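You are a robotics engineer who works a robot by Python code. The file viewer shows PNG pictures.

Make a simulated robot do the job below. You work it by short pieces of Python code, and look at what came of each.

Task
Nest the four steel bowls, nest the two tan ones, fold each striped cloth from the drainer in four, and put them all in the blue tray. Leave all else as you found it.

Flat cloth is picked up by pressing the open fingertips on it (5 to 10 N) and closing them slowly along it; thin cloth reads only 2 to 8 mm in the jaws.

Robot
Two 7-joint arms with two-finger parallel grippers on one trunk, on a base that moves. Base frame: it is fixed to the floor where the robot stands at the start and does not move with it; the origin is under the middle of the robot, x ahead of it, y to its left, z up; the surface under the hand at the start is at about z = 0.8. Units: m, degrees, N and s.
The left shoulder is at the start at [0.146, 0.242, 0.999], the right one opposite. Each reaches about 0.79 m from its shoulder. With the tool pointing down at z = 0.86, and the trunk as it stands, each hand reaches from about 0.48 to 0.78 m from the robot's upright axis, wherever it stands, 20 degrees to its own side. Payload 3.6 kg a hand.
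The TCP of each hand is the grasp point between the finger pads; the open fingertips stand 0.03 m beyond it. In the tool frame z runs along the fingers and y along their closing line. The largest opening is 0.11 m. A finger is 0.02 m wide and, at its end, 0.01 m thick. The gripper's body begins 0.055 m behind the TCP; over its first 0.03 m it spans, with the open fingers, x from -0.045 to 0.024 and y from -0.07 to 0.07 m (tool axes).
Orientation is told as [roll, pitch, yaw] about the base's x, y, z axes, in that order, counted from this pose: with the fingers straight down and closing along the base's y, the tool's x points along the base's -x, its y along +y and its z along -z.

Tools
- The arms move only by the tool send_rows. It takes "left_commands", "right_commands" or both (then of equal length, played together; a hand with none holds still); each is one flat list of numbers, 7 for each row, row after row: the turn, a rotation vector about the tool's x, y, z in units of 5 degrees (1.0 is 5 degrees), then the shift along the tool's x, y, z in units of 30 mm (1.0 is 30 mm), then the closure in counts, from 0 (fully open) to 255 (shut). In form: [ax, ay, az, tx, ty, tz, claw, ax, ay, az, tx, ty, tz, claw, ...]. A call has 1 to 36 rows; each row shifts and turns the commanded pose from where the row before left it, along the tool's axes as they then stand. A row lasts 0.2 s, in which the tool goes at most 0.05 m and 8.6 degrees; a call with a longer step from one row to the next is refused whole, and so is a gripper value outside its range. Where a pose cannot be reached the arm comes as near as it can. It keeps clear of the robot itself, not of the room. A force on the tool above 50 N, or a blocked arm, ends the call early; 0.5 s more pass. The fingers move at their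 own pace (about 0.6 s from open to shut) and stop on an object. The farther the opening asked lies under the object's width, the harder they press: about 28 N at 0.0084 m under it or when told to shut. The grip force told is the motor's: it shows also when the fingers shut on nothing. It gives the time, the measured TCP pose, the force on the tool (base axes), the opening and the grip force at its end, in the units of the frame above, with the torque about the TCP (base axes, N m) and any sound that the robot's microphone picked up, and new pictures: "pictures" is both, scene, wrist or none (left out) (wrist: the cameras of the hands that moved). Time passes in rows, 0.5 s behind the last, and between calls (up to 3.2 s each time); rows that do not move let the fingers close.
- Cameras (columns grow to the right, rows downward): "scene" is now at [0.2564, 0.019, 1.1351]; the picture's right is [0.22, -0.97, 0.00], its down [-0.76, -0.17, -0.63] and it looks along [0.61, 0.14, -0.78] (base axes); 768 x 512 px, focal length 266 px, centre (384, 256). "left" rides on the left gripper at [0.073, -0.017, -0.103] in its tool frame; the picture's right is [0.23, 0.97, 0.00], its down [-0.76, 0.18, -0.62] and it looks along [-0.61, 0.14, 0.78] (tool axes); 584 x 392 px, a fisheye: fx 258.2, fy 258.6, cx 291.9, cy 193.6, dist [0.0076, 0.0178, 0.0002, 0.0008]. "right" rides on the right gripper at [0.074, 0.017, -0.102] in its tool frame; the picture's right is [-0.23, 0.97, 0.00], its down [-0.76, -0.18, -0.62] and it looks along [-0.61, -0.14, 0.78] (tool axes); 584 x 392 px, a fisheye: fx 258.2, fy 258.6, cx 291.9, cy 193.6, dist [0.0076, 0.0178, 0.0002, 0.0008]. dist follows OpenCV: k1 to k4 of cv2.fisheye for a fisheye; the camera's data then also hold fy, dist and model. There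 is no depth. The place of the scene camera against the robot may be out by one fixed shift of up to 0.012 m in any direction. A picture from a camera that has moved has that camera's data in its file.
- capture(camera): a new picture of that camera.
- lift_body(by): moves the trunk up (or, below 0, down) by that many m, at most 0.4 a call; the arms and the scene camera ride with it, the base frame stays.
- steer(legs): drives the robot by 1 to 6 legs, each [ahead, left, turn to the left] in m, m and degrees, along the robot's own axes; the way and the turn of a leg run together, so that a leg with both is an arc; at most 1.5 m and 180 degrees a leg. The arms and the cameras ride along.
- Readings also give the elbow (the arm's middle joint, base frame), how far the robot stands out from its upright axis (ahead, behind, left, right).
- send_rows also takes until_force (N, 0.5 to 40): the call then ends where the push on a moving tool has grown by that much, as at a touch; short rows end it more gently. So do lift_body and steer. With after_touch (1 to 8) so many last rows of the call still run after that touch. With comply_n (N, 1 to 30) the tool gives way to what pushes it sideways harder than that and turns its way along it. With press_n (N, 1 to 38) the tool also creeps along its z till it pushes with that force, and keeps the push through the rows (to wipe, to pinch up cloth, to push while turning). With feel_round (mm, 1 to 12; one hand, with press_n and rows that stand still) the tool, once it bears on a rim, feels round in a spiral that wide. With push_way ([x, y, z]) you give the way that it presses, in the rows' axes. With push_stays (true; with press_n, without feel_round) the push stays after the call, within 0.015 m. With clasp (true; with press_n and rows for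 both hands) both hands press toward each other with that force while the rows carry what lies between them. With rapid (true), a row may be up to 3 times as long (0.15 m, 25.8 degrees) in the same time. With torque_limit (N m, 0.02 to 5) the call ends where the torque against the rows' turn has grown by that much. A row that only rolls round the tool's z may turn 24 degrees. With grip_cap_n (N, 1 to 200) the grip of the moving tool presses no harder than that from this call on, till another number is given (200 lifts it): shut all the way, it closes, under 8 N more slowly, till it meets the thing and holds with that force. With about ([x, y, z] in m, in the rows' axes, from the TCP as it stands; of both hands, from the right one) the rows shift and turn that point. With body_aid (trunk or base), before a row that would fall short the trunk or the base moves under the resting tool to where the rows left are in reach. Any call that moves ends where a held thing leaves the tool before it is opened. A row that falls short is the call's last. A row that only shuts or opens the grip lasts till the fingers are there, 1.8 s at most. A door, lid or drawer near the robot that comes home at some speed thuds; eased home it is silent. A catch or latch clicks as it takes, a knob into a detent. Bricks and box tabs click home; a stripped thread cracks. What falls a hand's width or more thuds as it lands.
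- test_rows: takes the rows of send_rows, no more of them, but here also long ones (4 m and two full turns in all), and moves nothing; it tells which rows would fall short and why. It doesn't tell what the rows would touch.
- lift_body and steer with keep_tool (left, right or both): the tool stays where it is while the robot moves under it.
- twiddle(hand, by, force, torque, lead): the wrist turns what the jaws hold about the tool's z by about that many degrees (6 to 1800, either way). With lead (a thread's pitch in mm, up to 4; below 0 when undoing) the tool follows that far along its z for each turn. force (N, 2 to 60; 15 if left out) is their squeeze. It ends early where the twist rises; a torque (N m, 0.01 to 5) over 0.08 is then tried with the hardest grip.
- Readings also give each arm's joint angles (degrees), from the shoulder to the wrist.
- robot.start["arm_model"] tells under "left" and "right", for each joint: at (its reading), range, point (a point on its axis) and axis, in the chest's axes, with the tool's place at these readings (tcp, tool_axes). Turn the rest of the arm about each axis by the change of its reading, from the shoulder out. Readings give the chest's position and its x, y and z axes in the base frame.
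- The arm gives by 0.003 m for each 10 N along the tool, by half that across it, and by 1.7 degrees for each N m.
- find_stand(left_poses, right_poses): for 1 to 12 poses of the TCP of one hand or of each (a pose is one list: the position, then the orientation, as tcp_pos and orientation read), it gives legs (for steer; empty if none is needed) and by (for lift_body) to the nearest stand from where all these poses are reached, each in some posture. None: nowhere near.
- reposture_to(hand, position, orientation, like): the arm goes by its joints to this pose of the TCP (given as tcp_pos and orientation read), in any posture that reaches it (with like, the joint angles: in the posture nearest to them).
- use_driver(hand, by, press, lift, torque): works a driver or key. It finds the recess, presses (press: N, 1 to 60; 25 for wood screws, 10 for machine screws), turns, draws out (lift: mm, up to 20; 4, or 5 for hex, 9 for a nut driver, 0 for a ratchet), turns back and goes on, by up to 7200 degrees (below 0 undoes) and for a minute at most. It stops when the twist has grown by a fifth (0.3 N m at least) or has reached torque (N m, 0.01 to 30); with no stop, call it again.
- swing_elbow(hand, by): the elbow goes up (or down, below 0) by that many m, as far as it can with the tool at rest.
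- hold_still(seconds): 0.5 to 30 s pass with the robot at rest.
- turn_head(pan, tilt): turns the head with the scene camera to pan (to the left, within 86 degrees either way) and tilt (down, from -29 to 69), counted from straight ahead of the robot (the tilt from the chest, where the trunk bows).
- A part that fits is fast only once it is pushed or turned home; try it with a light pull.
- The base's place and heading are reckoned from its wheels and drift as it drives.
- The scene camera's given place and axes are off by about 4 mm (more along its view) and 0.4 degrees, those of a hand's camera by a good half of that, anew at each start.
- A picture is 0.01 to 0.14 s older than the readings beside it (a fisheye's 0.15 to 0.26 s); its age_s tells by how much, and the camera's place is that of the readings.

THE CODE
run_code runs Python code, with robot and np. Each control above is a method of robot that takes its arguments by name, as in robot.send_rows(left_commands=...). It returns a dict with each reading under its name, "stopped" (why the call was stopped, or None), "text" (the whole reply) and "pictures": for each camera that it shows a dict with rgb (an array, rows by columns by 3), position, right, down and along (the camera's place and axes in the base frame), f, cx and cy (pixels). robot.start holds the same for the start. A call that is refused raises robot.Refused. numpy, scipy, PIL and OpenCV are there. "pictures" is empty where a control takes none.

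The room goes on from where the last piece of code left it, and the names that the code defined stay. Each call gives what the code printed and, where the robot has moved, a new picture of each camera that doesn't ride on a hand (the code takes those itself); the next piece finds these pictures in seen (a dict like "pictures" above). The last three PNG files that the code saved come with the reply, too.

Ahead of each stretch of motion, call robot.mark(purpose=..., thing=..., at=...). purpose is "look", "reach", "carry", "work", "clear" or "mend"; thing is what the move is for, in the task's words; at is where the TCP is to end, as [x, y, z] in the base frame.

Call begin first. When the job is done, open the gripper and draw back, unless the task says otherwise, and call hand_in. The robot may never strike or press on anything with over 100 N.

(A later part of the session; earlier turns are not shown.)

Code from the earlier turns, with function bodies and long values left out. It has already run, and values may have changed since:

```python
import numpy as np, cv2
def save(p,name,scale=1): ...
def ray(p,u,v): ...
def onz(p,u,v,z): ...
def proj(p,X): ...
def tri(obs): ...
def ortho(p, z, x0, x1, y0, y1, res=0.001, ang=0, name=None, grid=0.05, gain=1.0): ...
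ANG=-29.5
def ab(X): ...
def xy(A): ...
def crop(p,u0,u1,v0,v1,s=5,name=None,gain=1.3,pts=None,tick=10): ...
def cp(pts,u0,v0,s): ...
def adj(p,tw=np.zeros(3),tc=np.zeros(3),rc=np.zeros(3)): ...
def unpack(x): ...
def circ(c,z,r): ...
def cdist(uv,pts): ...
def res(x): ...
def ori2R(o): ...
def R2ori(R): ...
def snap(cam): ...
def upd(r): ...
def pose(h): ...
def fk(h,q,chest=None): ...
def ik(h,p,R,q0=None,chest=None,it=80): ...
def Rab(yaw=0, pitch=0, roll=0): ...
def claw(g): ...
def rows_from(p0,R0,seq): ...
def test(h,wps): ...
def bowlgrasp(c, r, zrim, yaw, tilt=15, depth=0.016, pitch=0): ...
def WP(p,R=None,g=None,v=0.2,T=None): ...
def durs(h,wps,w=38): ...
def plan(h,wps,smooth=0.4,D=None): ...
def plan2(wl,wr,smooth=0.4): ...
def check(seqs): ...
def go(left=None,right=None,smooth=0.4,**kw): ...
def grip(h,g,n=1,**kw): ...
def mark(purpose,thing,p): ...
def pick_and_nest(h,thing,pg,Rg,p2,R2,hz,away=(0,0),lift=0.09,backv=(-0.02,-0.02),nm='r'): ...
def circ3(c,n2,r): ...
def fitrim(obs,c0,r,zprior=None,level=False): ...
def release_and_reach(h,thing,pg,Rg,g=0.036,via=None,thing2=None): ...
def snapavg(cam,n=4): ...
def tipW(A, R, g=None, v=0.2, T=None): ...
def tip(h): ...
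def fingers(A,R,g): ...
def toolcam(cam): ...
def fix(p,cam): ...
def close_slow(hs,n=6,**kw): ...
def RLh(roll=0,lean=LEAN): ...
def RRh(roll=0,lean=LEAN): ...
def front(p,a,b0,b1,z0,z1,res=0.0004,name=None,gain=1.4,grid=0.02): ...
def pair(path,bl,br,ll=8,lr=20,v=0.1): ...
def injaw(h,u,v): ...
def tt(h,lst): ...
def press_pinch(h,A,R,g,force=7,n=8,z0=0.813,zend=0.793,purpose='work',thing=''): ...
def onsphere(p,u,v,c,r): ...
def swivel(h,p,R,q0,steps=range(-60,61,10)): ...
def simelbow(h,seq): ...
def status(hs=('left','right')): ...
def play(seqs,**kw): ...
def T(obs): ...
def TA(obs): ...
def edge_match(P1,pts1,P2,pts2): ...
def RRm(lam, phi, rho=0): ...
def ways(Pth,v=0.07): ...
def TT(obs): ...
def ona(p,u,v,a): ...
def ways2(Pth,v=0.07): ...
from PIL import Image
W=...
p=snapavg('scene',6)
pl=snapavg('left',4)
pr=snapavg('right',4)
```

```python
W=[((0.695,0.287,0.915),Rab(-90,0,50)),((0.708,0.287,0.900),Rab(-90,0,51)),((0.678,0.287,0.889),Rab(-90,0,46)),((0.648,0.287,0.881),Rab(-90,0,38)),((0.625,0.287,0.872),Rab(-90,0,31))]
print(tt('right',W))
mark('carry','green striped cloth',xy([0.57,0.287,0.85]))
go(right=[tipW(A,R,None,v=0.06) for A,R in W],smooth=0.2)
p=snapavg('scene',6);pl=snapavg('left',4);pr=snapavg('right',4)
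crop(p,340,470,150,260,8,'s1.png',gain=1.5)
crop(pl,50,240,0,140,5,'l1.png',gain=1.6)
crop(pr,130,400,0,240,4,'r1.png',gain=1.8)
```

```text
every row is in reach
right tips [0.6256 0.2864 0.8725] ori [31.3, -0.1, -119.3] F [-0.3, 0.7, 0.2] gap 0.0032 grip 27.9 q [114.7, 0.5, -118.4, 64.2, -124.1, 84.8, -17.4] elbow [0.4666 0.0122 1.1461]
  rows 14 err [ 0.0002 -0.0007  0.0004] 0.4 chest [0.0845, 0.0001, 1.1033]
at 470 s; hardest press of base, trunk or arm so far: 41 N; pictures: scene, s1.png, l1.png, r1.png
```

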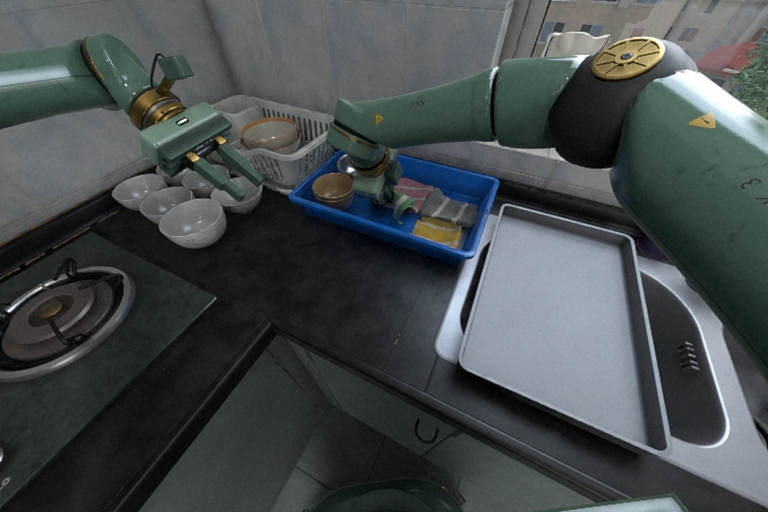

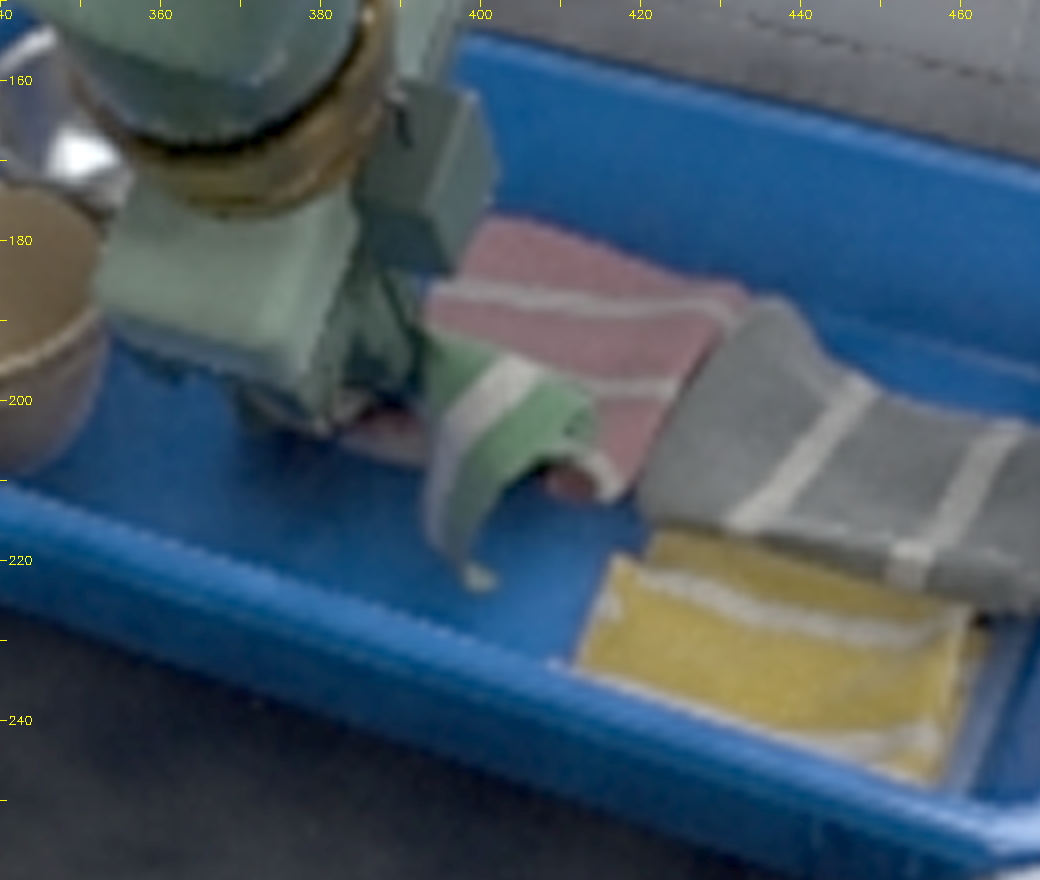

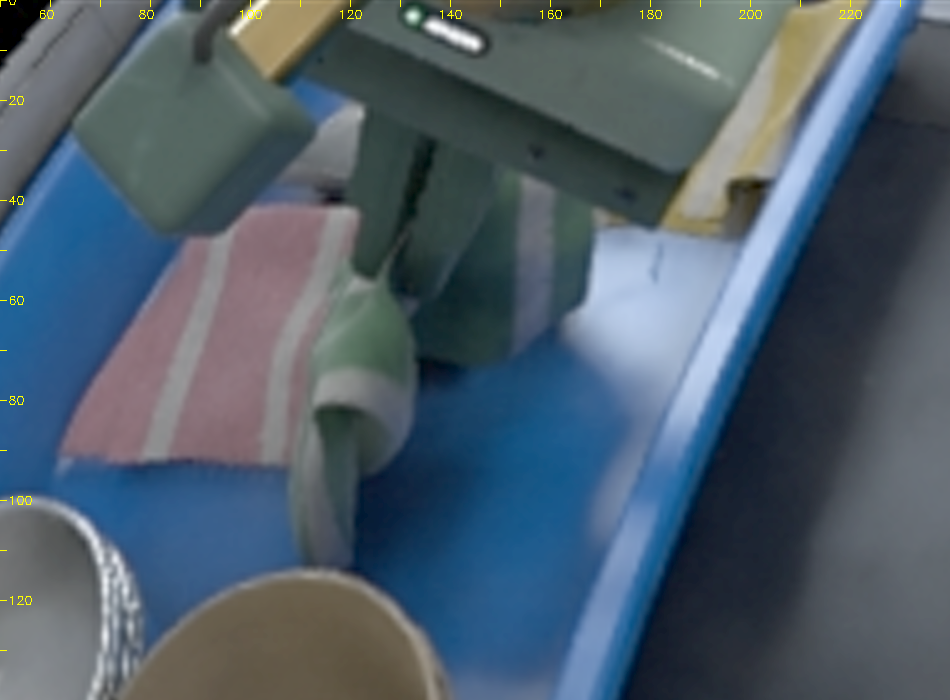

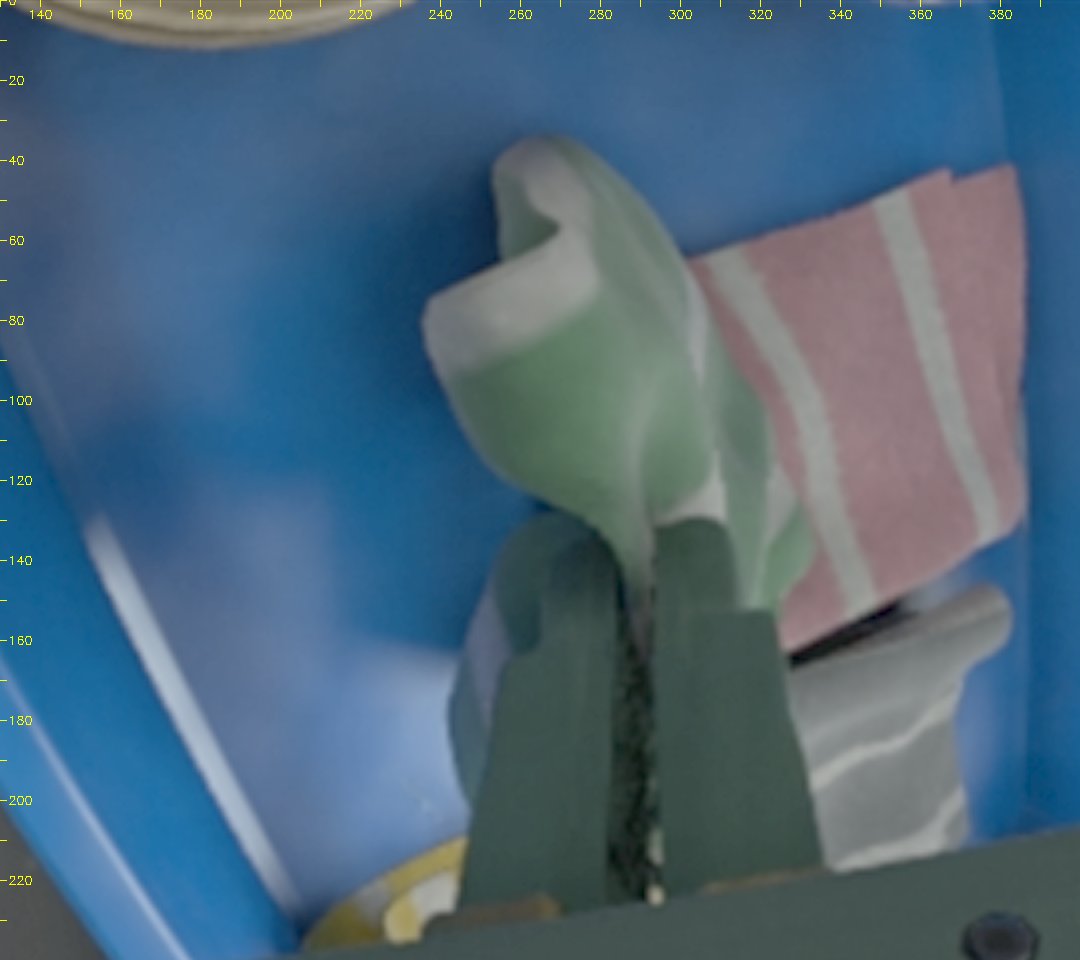

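```python
print(ab(onz(p,401.5,222.5,0.805)),ab(onz(p,398,221,0.805)))
print(ab(onz(p,413,203,0.825)),ab(onz(p,413,203,0.84)))
TA([(pl,115,113),(pr,263,36)])
TA([(pl,167,60),(p,398,220)])
print(ab(onz(pl,167,60,0.805)),ab(onz(pl,145,73,0.805)),ab(onz(pl,115,113,0.805)),ab(onz(pr,263,36,0.805)))
for nm,uv in dict(pinkFL=(383,204),pinkFR=(415,211)).items(): print(nm,ab(onz(p,*uv,0.807)))
p=snapavg('scene',10)
crop(p,365,430,180,235,16,'s1.png',gain=2)
crop(pl,100,190,25,120,10,'l1.png',gain=2.2)
```

```text
[0.6156 0.2449 0.805 ] [0.6171 0.2545 0.805 ]
[0.671  0.2381 0.825 ] [0.6528 0.2325 0.84  ]
[0.6489 0.347  0.8115] [[-3.0, 0.8], [-4.2, 4.4]]
[0.5988 0.2506 0.8189] [[-2.4, -2.4], [-1.3, 1.9]]
[0.601  0.2441 0.805 ] [0.6273 0.2717 0.805 ] [0.649  0.3425 0.805 ] [0.6561 0.349  0.805 ]
pinkFL [0.6585 0.3129 0.807 ]
pinkFR [0.6657 0.2295 0.807 ]
at 470 s; hardest press of base, trunk or arm so far: 41 N; pictures: s1.png, l1.png
```

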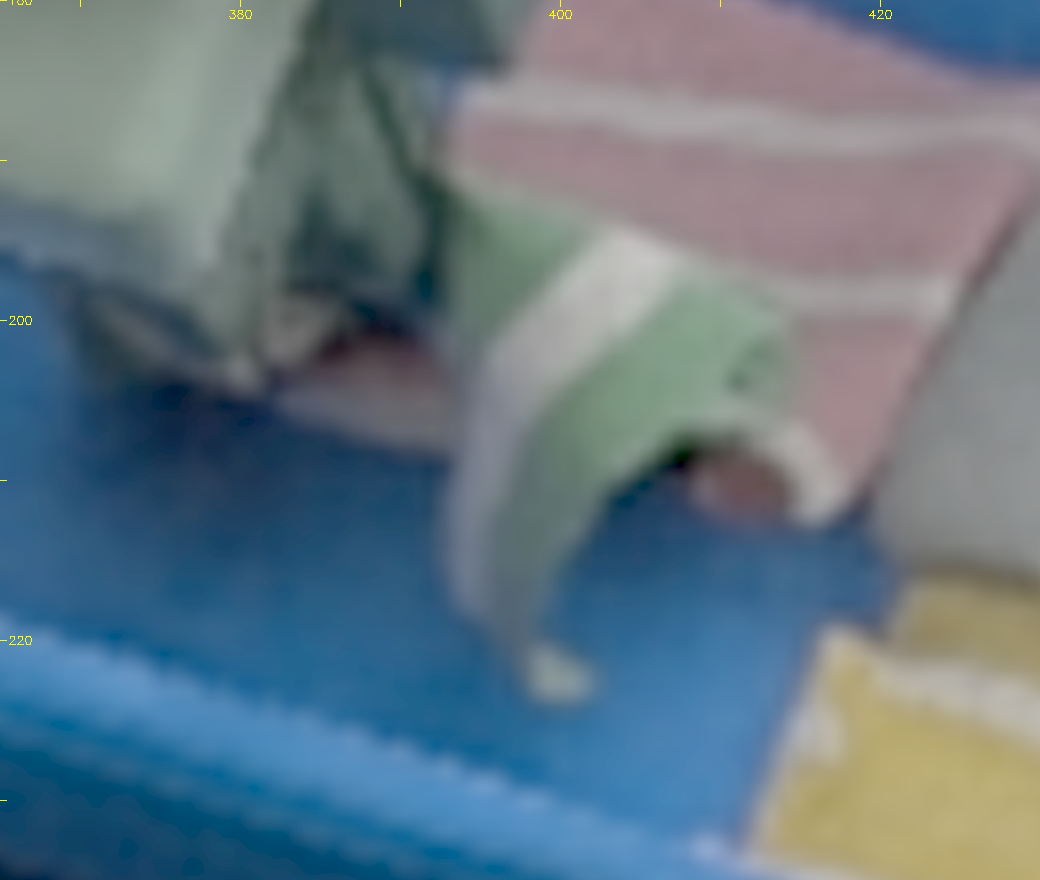

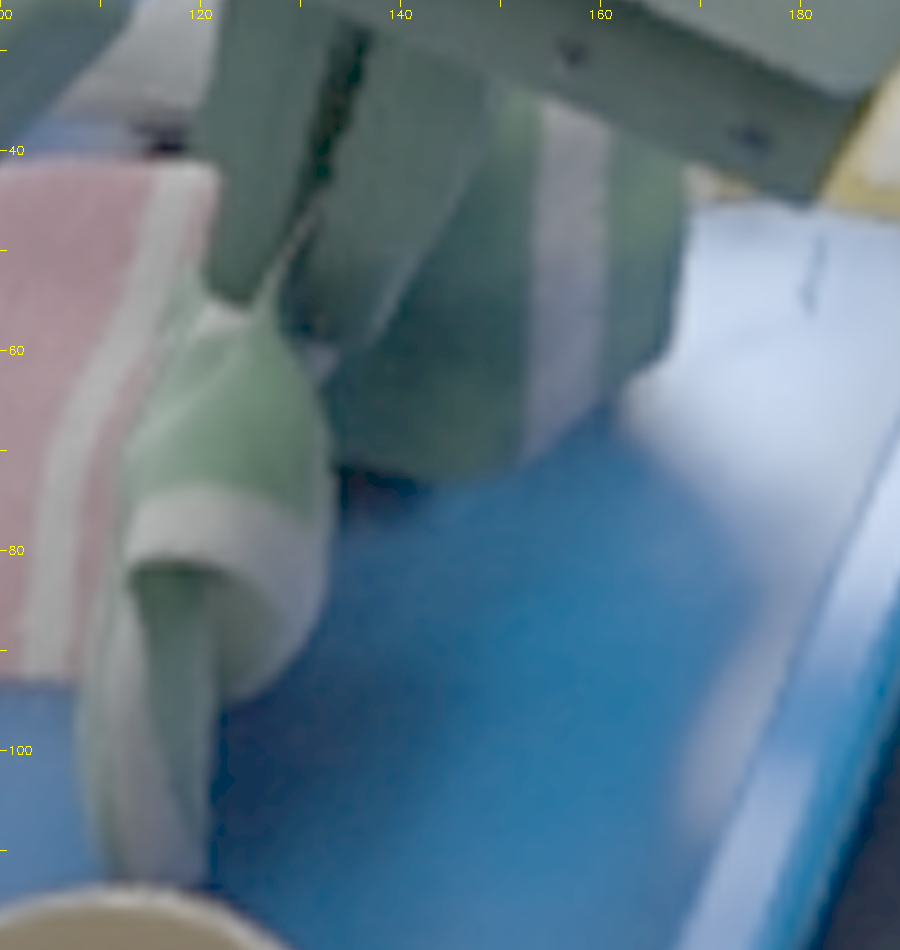

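```python
W=[((0.632,0.287,0.905),Rab(-90,0,35)),((0.685,0.287,0.928),Rab(-90,0,45)),((0.742,0.287,0.922),Rab(-90,0,52)),((0.757,0.287,0.901),Rab(-90,0,54)),((0.725,0.287,0.886),Rab(-90,0,50)),((0.69,0.287,0.873),Rab(-90,0,46)),((0.658,0.287,0.861),Rab(-90,0,40))]
print(tt('right',W))
mark('mend','green striped cloth',xy([0.58,0.287,0.85]))
vs=[0.08,0.1,0.1,0.06,0.06,0.06,0.06]
go(right=[tipW(A,R,None,v=v) for (A,R),v in zip(W,vs)],smooth=0.2)
p=snapavg('scene',6);pl=snapavg('left',4);pr=snapavg('right',4)
crop(p,340,470,150,260,8,'s1.png',gain=1.5)
crop(pl,50,240,0,140,5,'l1.png',gain=1.6)
crop(pr,160,430,0,240,4,'r1.png',gain=1.8)
```

```text
every row is in reach
right tips [0.6581 0.2867 0.8613] ori [40.1, -0.2, -119.3] F [-0.3, 0.3, 0.1] gap 0.0032 grip 28.1 q [112.6, -1.4, -122.9, 61.4, -131.0, 81.3, -12.0] elbow [0.4624 0.0215 1.1329]
  rows 19 err [-0.     -0.0003  0.0002] 0.3 chest [0.0845, 0.0001, 1.1033]
at 475 s; hardest press of base, trunk or arm so far: 41 N; pictures: scene, s1.png, l1.png, r1.png
```

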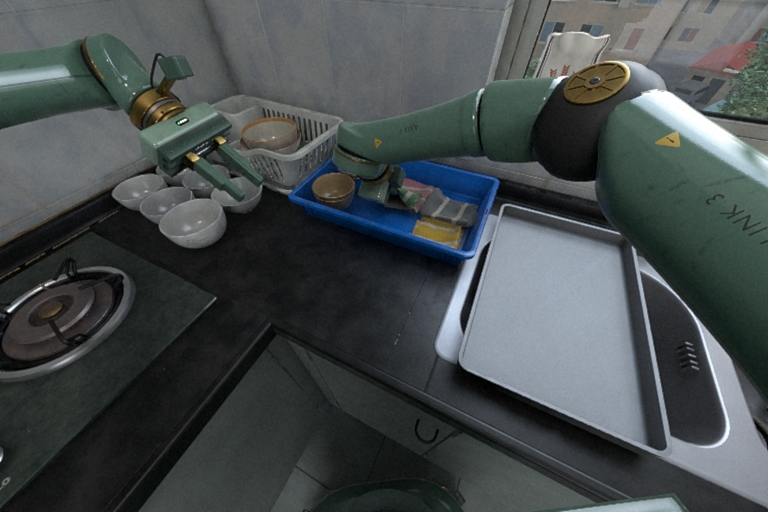

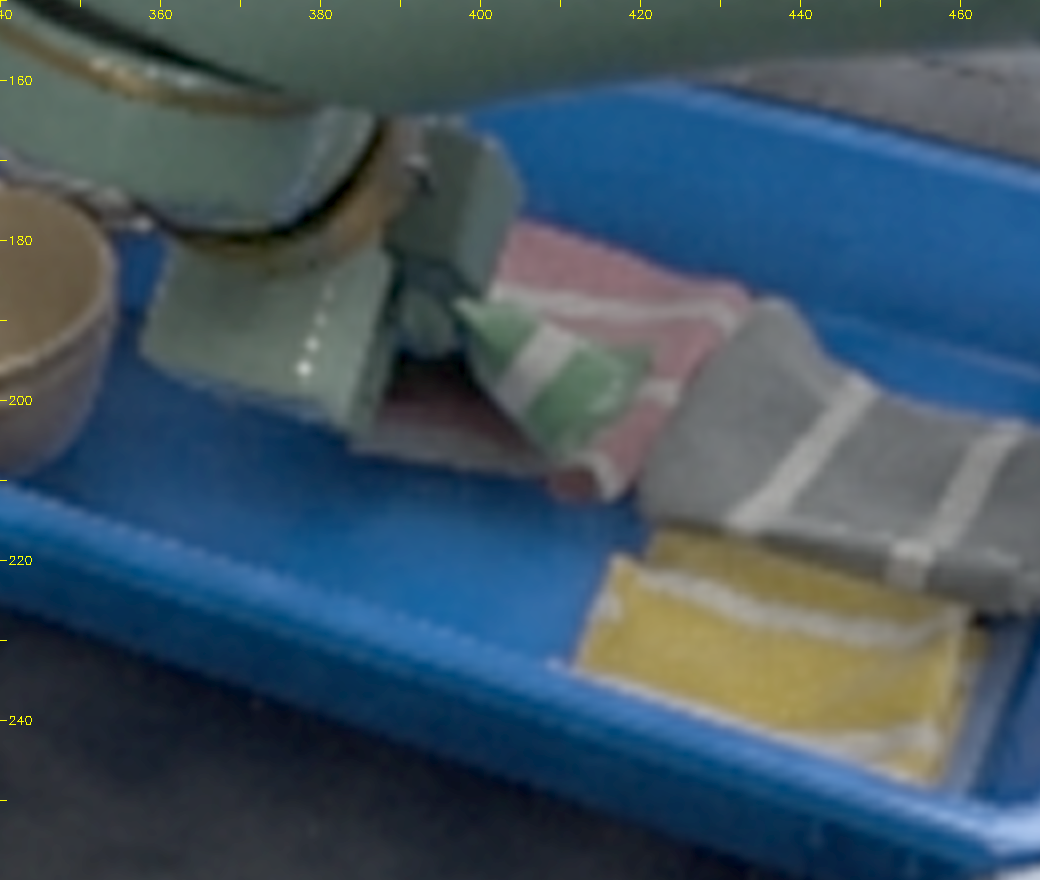

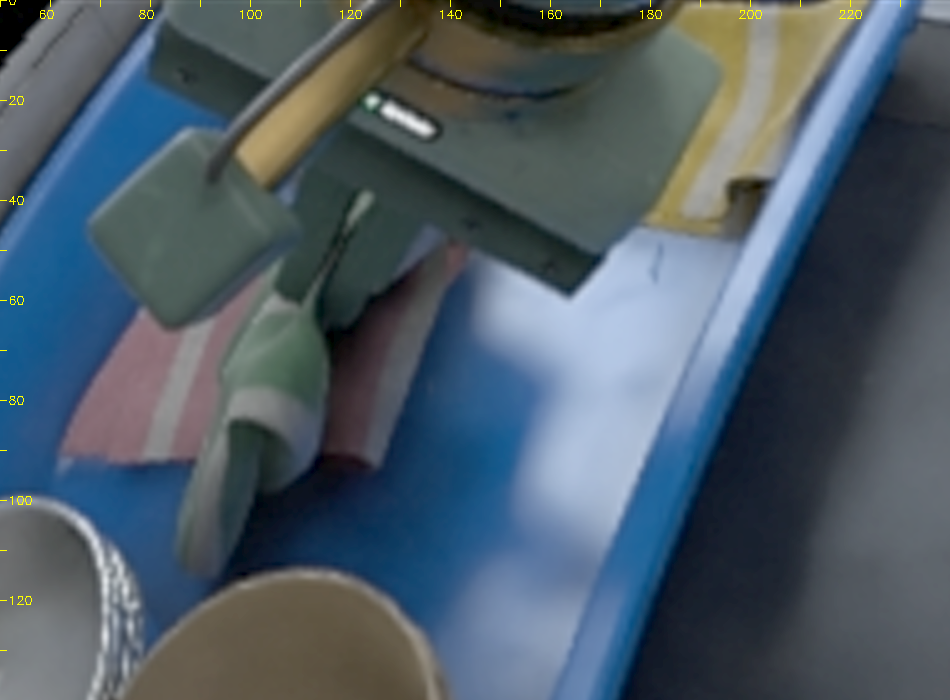

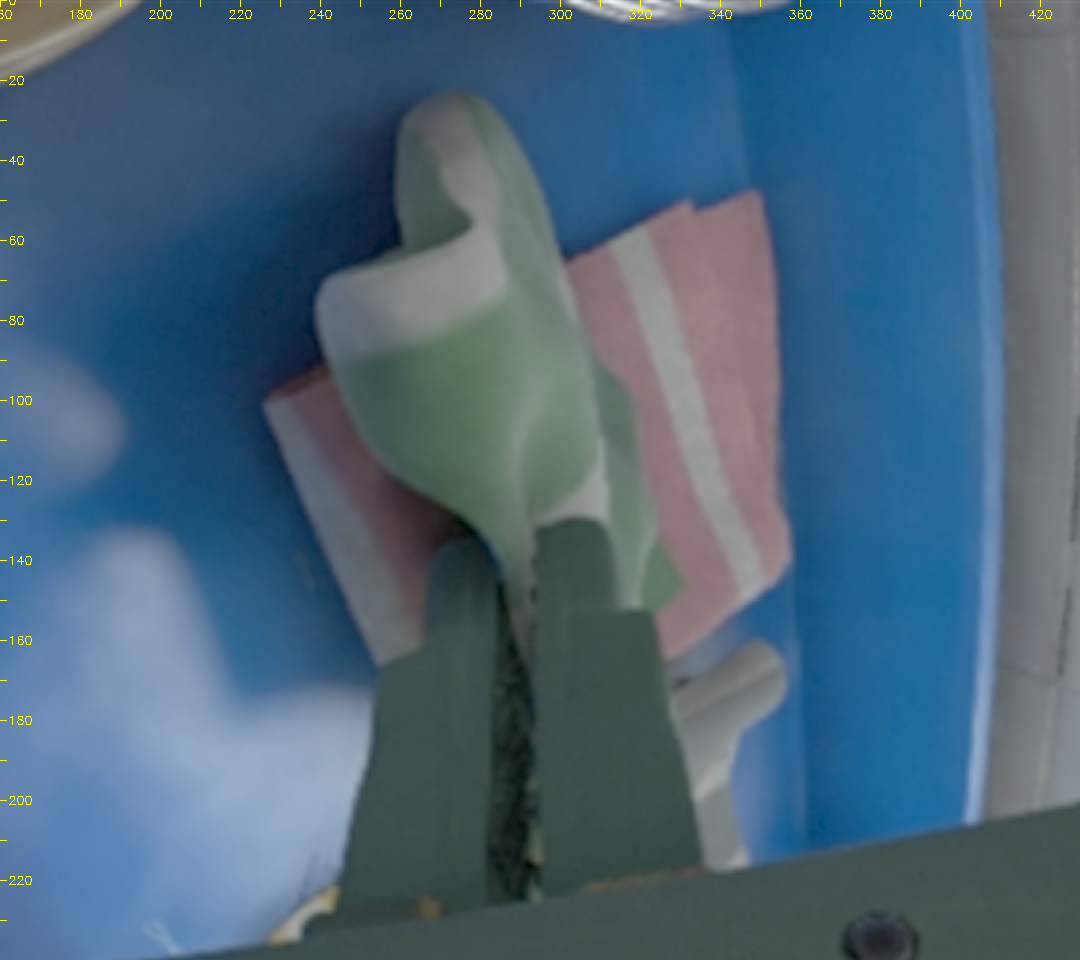

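```python
p=snapavg('scene',12);pl=snapavg('left',6);pr=snapavg('right',6)
crop(p,380,435,175,220,20,'s1.png',gain=2)
crop(pl,75,155,35,120,11,'l1.png',gain=2.4)
for z in (0.815,0.83,0.845): print(z,ab(onz(p,410,207,z)),ab(onz(p,421,193,z)))
for d in (0.05,0.06,0.07,0.09,0.1):
    try: print(d,onsphere(p,410,207,xy(tip('right')),d))
    except Exception as e: print(e)
```

```text
0.815 [0.6658 0.2432 0.815 ] [0.7301 0.2373 0.815 ]
0.83 [0.6482 0.2375 0.83  ] [0.7102 0.2319 0.83  ]
0.845 [0.6306 0.2318 0.845 ] [0.6903 0.2264 0.845 ]
0.05 [0.6144 0.2266 0.8588]
0.06 [0.6144 0.2266 0.8588]
0.07 [0.6144 0.2266 0.8588]
0.09 [0.6144 0.2266 0.8588]
0.1 [0.6144 0.2266 0.8588]
at 475 s; hardest press of base, trunk or arm so far: 41 N; pictures: s1.png, l1.png
```

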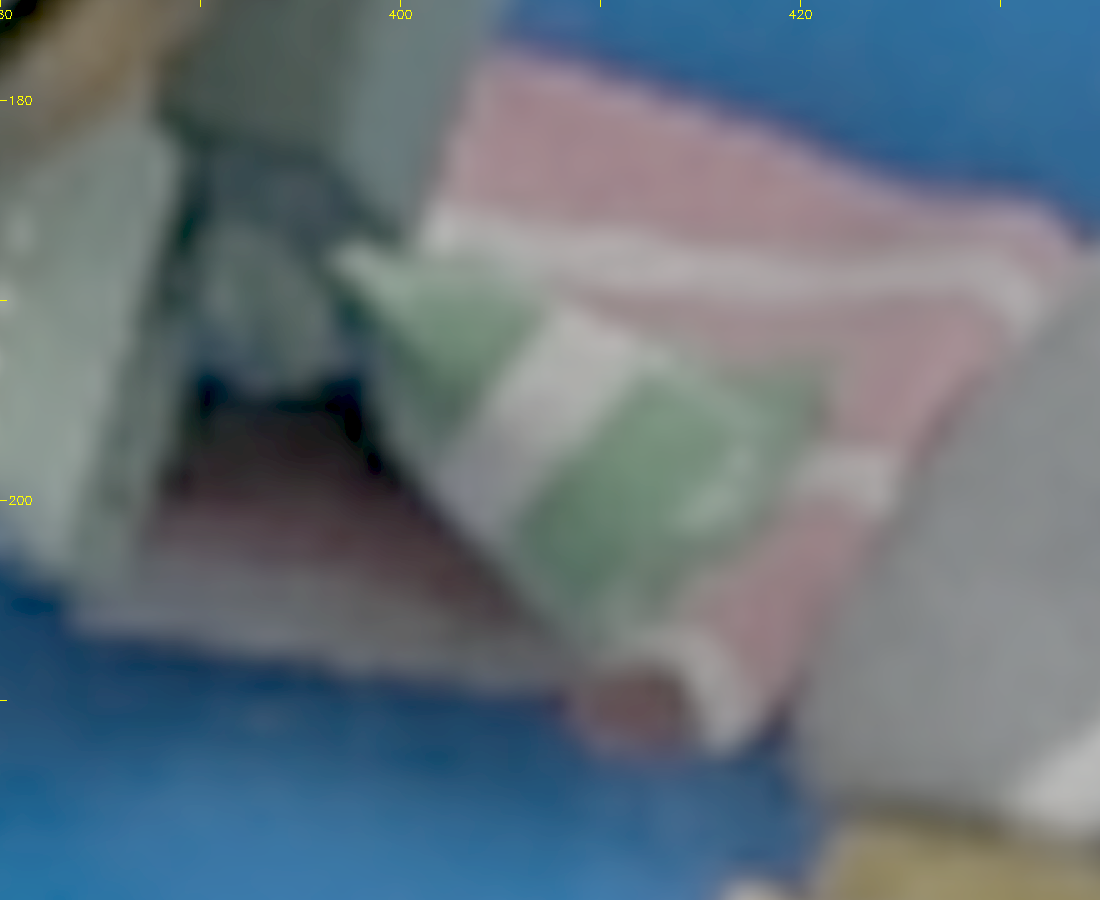

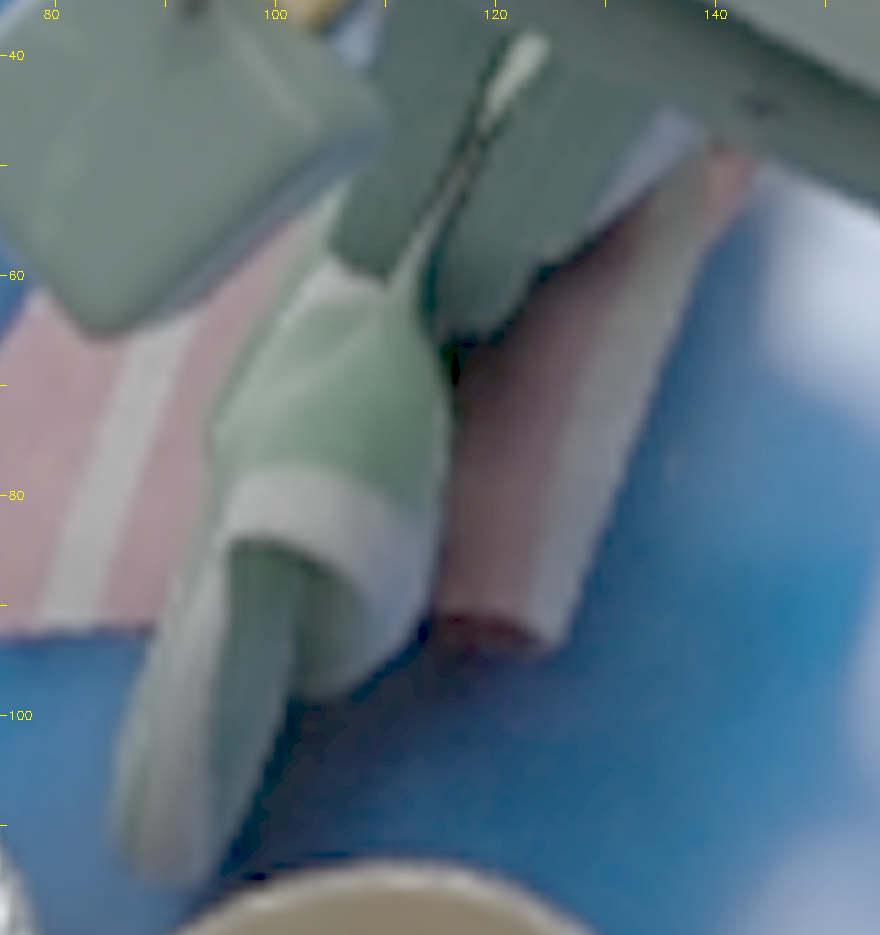

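```python
W=[((0.628,0.287,0.847),Rab(-90,0,34)),((0.60,0.287,0.834),Rab(-90,0,27)),((0.578,0.287,0.822),Rab(-90,0,19))]
print(tt('right',W))
mark('carry','green striped cloth',xy([0.578,0.287,0.822])-0.03*Rab(-90,0,19)[:,2])
go(right=[tipW(A,R,None,v=0.05) for A,R in W],smooth=0.2,until_force=6)
p=snapavg('scene',6);pl=snapavg('left',4);pr=snapavg('right',4)
crop(p,340,470,160,260,8,'s1.png',gain=1.5)
crop(pl,70,240,10,150,5,'l1.png',gain=1.6)
crop(pr,180,450,0,260,4,'r1.png',gain=1.8)
```

```text
every row is in reach
right tips [0.5778 0.287  0.8218] ori [18.6, 0.2, -119.7] F [-0.3, 0.6, 0.2] gap 0.0032 grip 28.3 q [109.1, 1.1, -114.7, 63.8, -117.4, 84.4, -19.5] elbow [0.47   0.012  1.1179]
  rows 9 err [-0.0001 -0.0001 -0.0002] 0.5 chest [0.0846, 0.0, 1.1033]
at 478 s; hardest press of base, trunk or arm so far: 41 N; pictures: scene, s1.png, l1.png, r1.png
```

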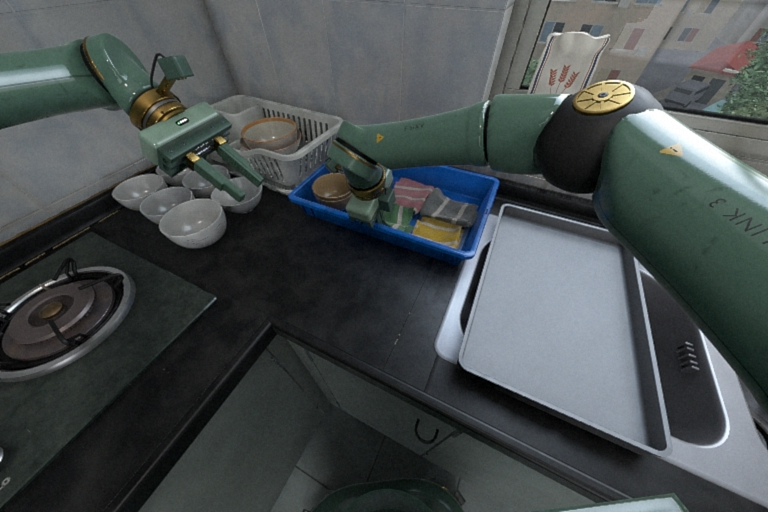

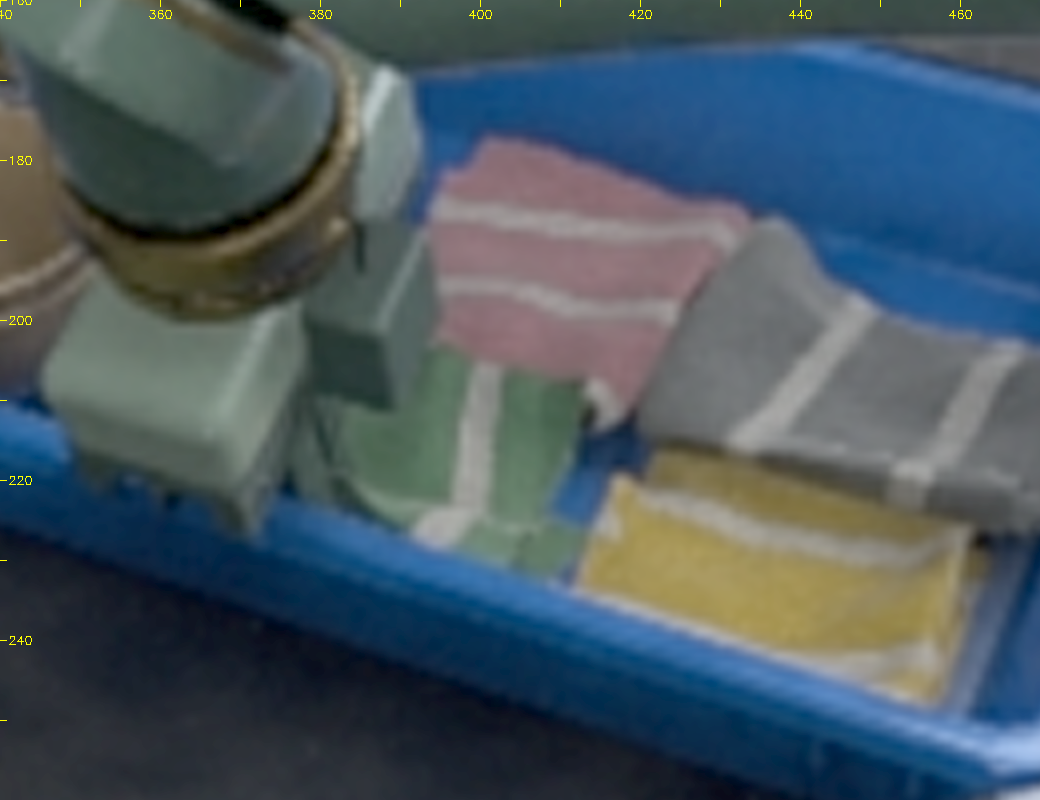

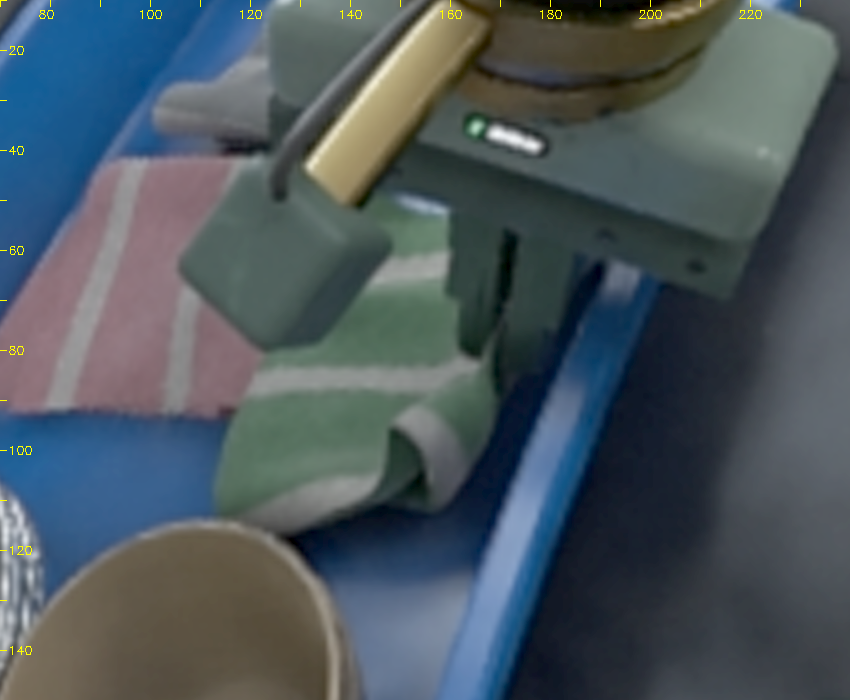

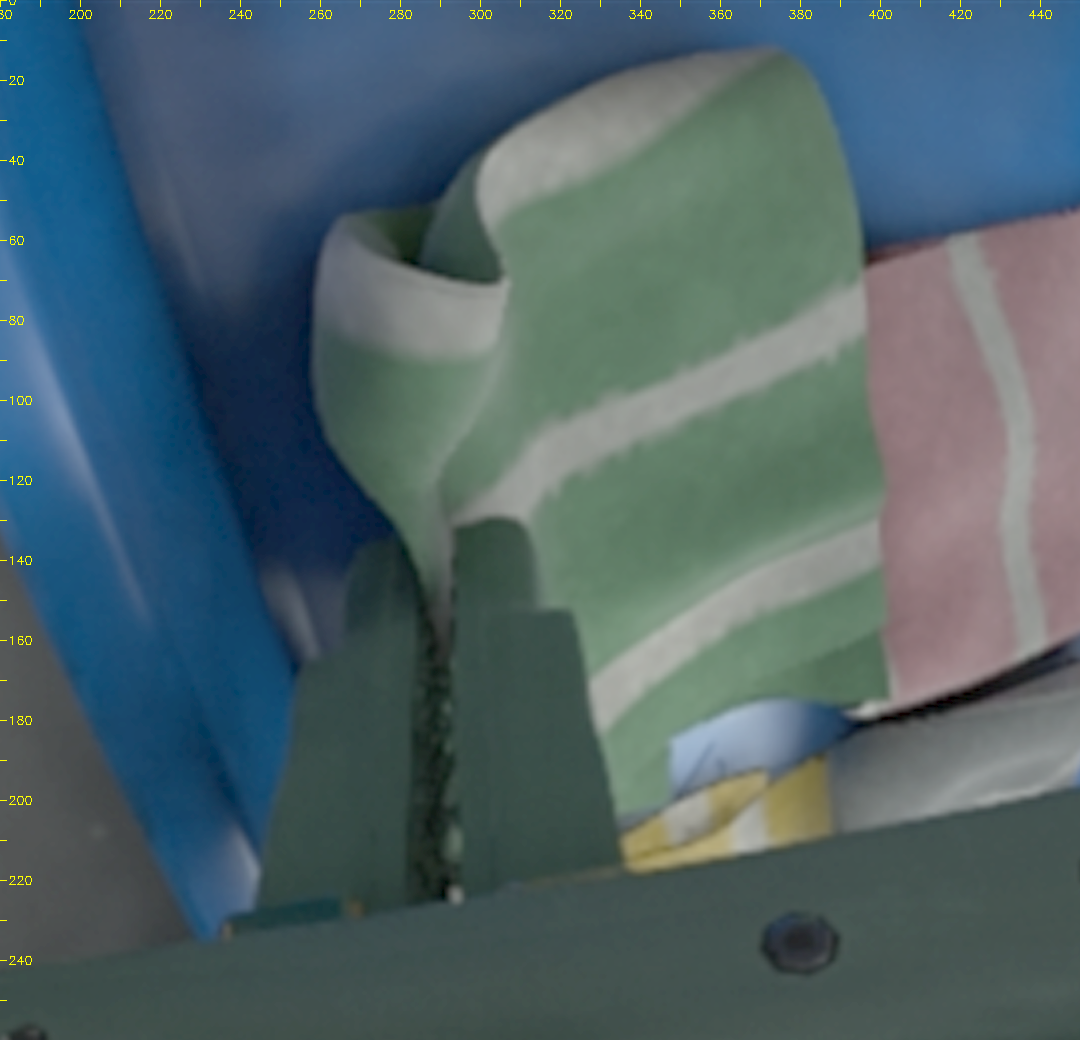

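```python
R1=Rab(-90,0,9)
go(right=[tipW((0.571,0.287,0.819),R1,None,v=0.03)],smooth=0,until_force=6,quiet=True)
print(tip('right'))
mark('clear','green striped cloth',xy([0.54,0.27,0.99]))
A=tip('right')
go(right=[tipW((0.571,0.287,0.819),R1,0.017,T=0.6),tipW((0.571,0.287,0.819),R1,0.017,T=0.2),tipW((0.569,0.287,0.875),R1,0.017,v=0.06)],smooth=0,quiet=True)
p=snapavg('scene',6);pl=snapavg('left',4);pr=snapavg('right',4)
status(['right'])
crop(p,340,470,160,260,8,'s1.png',gain=1.5)
crop(pl,70,240,10,150,5,'l1.png',gain=1.6)
crop(pr,180,450,0,260,4,'r1.png',gain=1.8)
```

```text
[0.5711 0.2872 0.82  ]
right tips [0.5687 0.2874 0.8749] ori [9.2, 0.1, -119.3] F [-0.4, 0.9, 0.0] gap 0.0162 grip 0.1 q [113.2, 1.8, -110.5, 58.7, -107.7, 92.2, -32.9] elbow [0.4696 0.0084 1.1421]
at 482 s; hardest press of base, trunk or arm so far: 41 N; pictures: scene, s1.png, l1.png, r1.png
```

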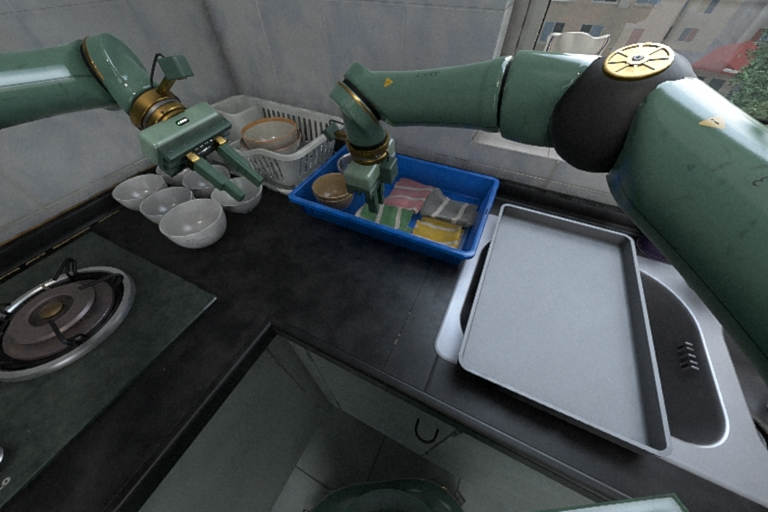

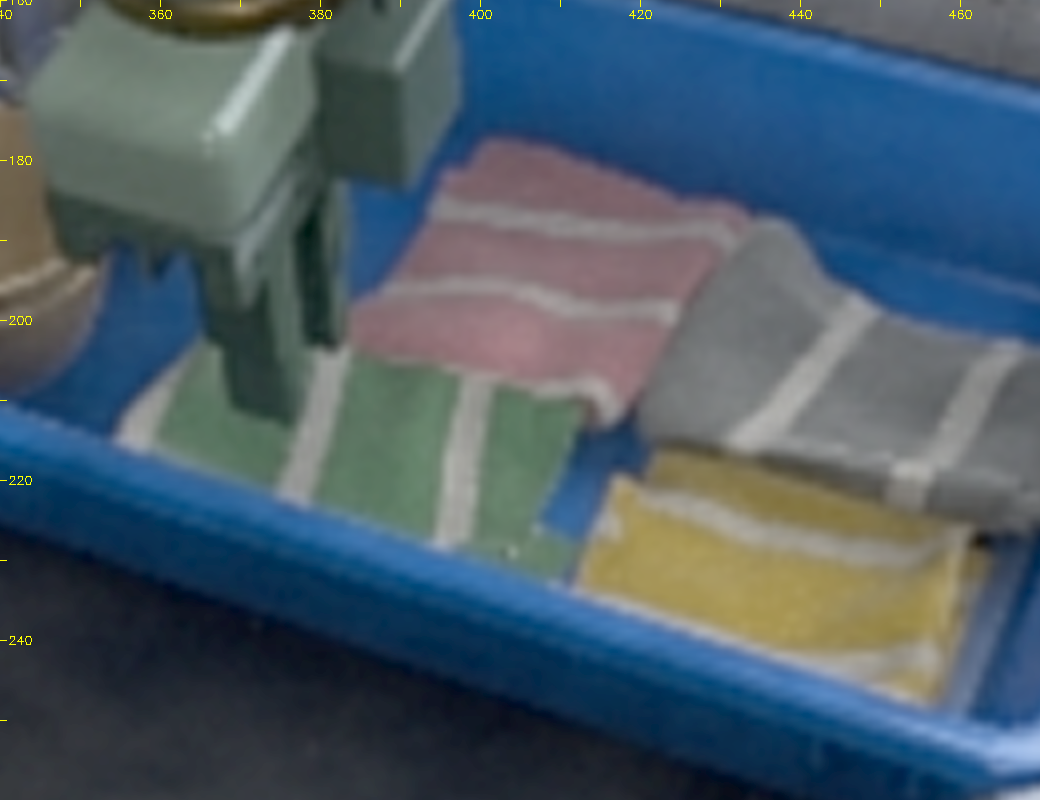

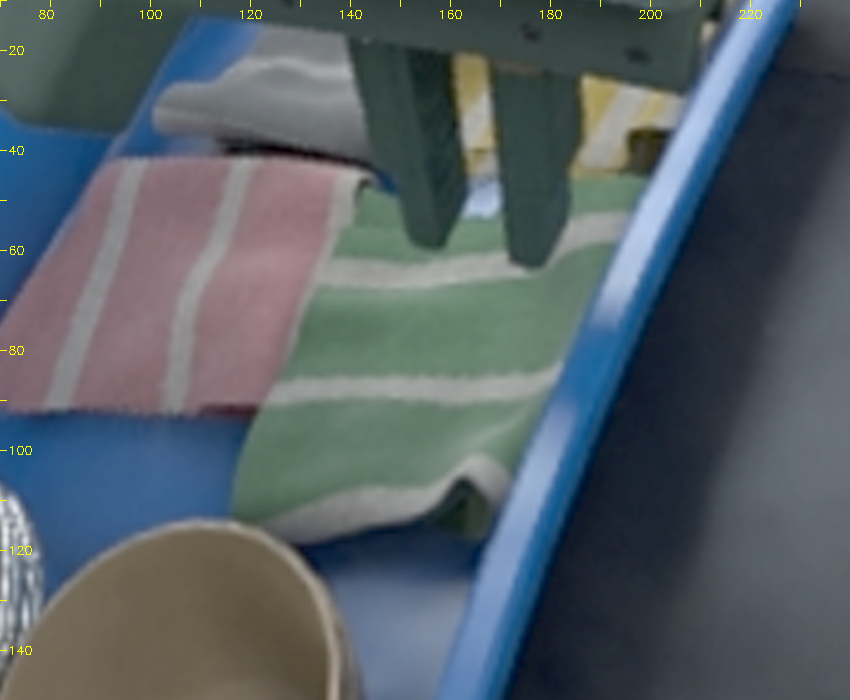

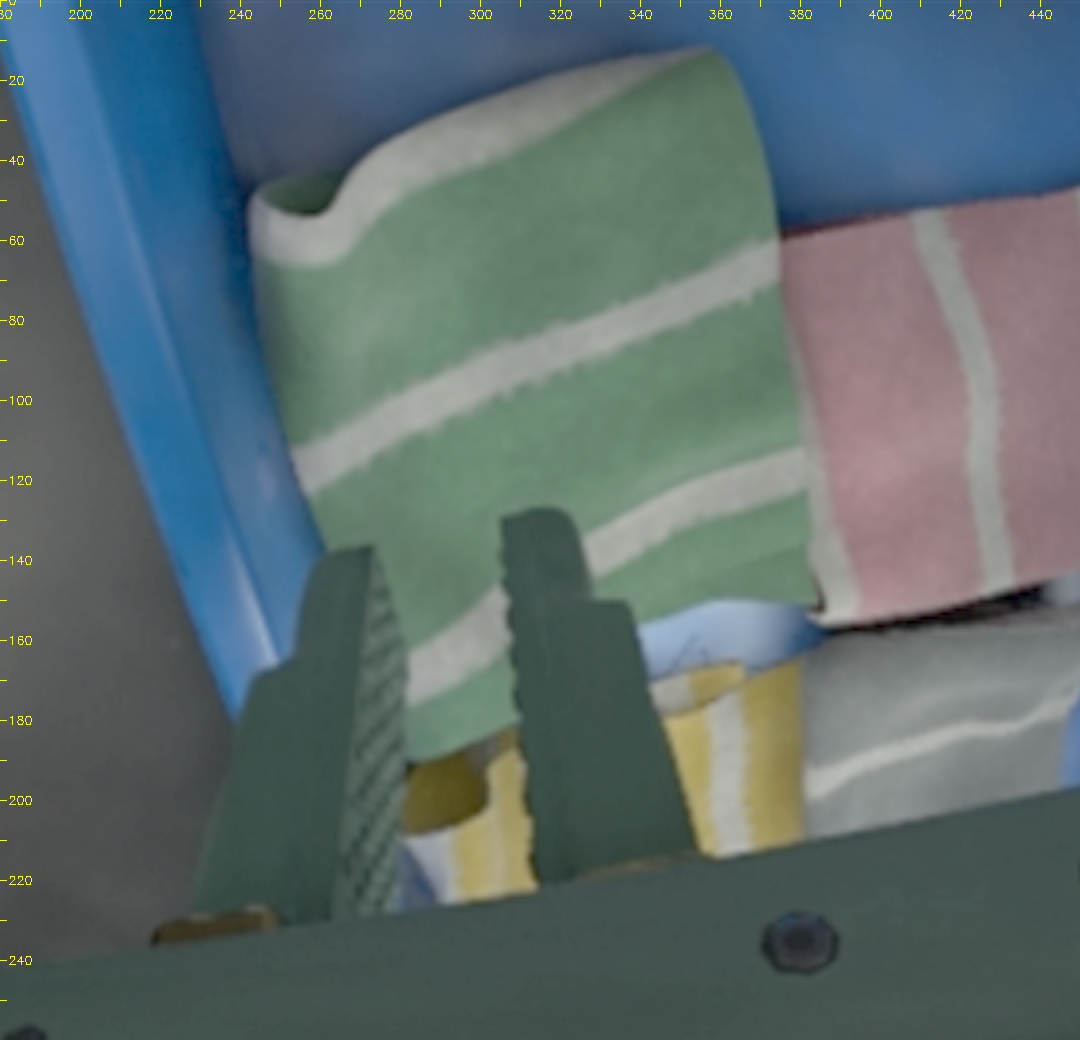

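```python
mark('clear','green striped cloth',xy([0.59,0.17,0.97]))
go(right=[tipW((0.575,0.25,0.915),Rab(-90,0,5),0.06,v=0.12),tipW((0.595,0.175,0.935),Rab(-90,0,0),0.10,v=0.12)],smooth=0.3)
p=snapavg('scene',6);pl=snapavg('left',4);pr=snapavg('right',6)
Image.fromarray(np.clip(pr['rgb']*1.4,0,255).astype(np.uint8)).resize((1168,784),Image.BICUBIC).save('r1.png')
ortho(pr,0.81,0.51,0.82,0.06,0.40,res=0.00035,ang=ANG,name='o1.png',gain=1.5)
crop(pl,70,240,0,140,6,'l1.png',gain=1.6)
```

```text
right tips [0.5948 0.175  0.9347] ori [0.0, -0.1, -119.7] F [0.0, 1.0, -0.1] gap 0.1002 grip 0.1 q [120.5, 22.6, -108.2, 74.4, -102.9, 100.7, -43.2] elbow [ 0.5059 -0.0999  1.178 ]
  rows 8 err [-0.0001  0.0002 -0.0003] 0.2 chest [0.0843, -0.0001, 1.1039]
at 484 s; hardest press of base, trunk or arm so far: 41 N; pictures: scene, r1.png, o1.png, l1.png
```

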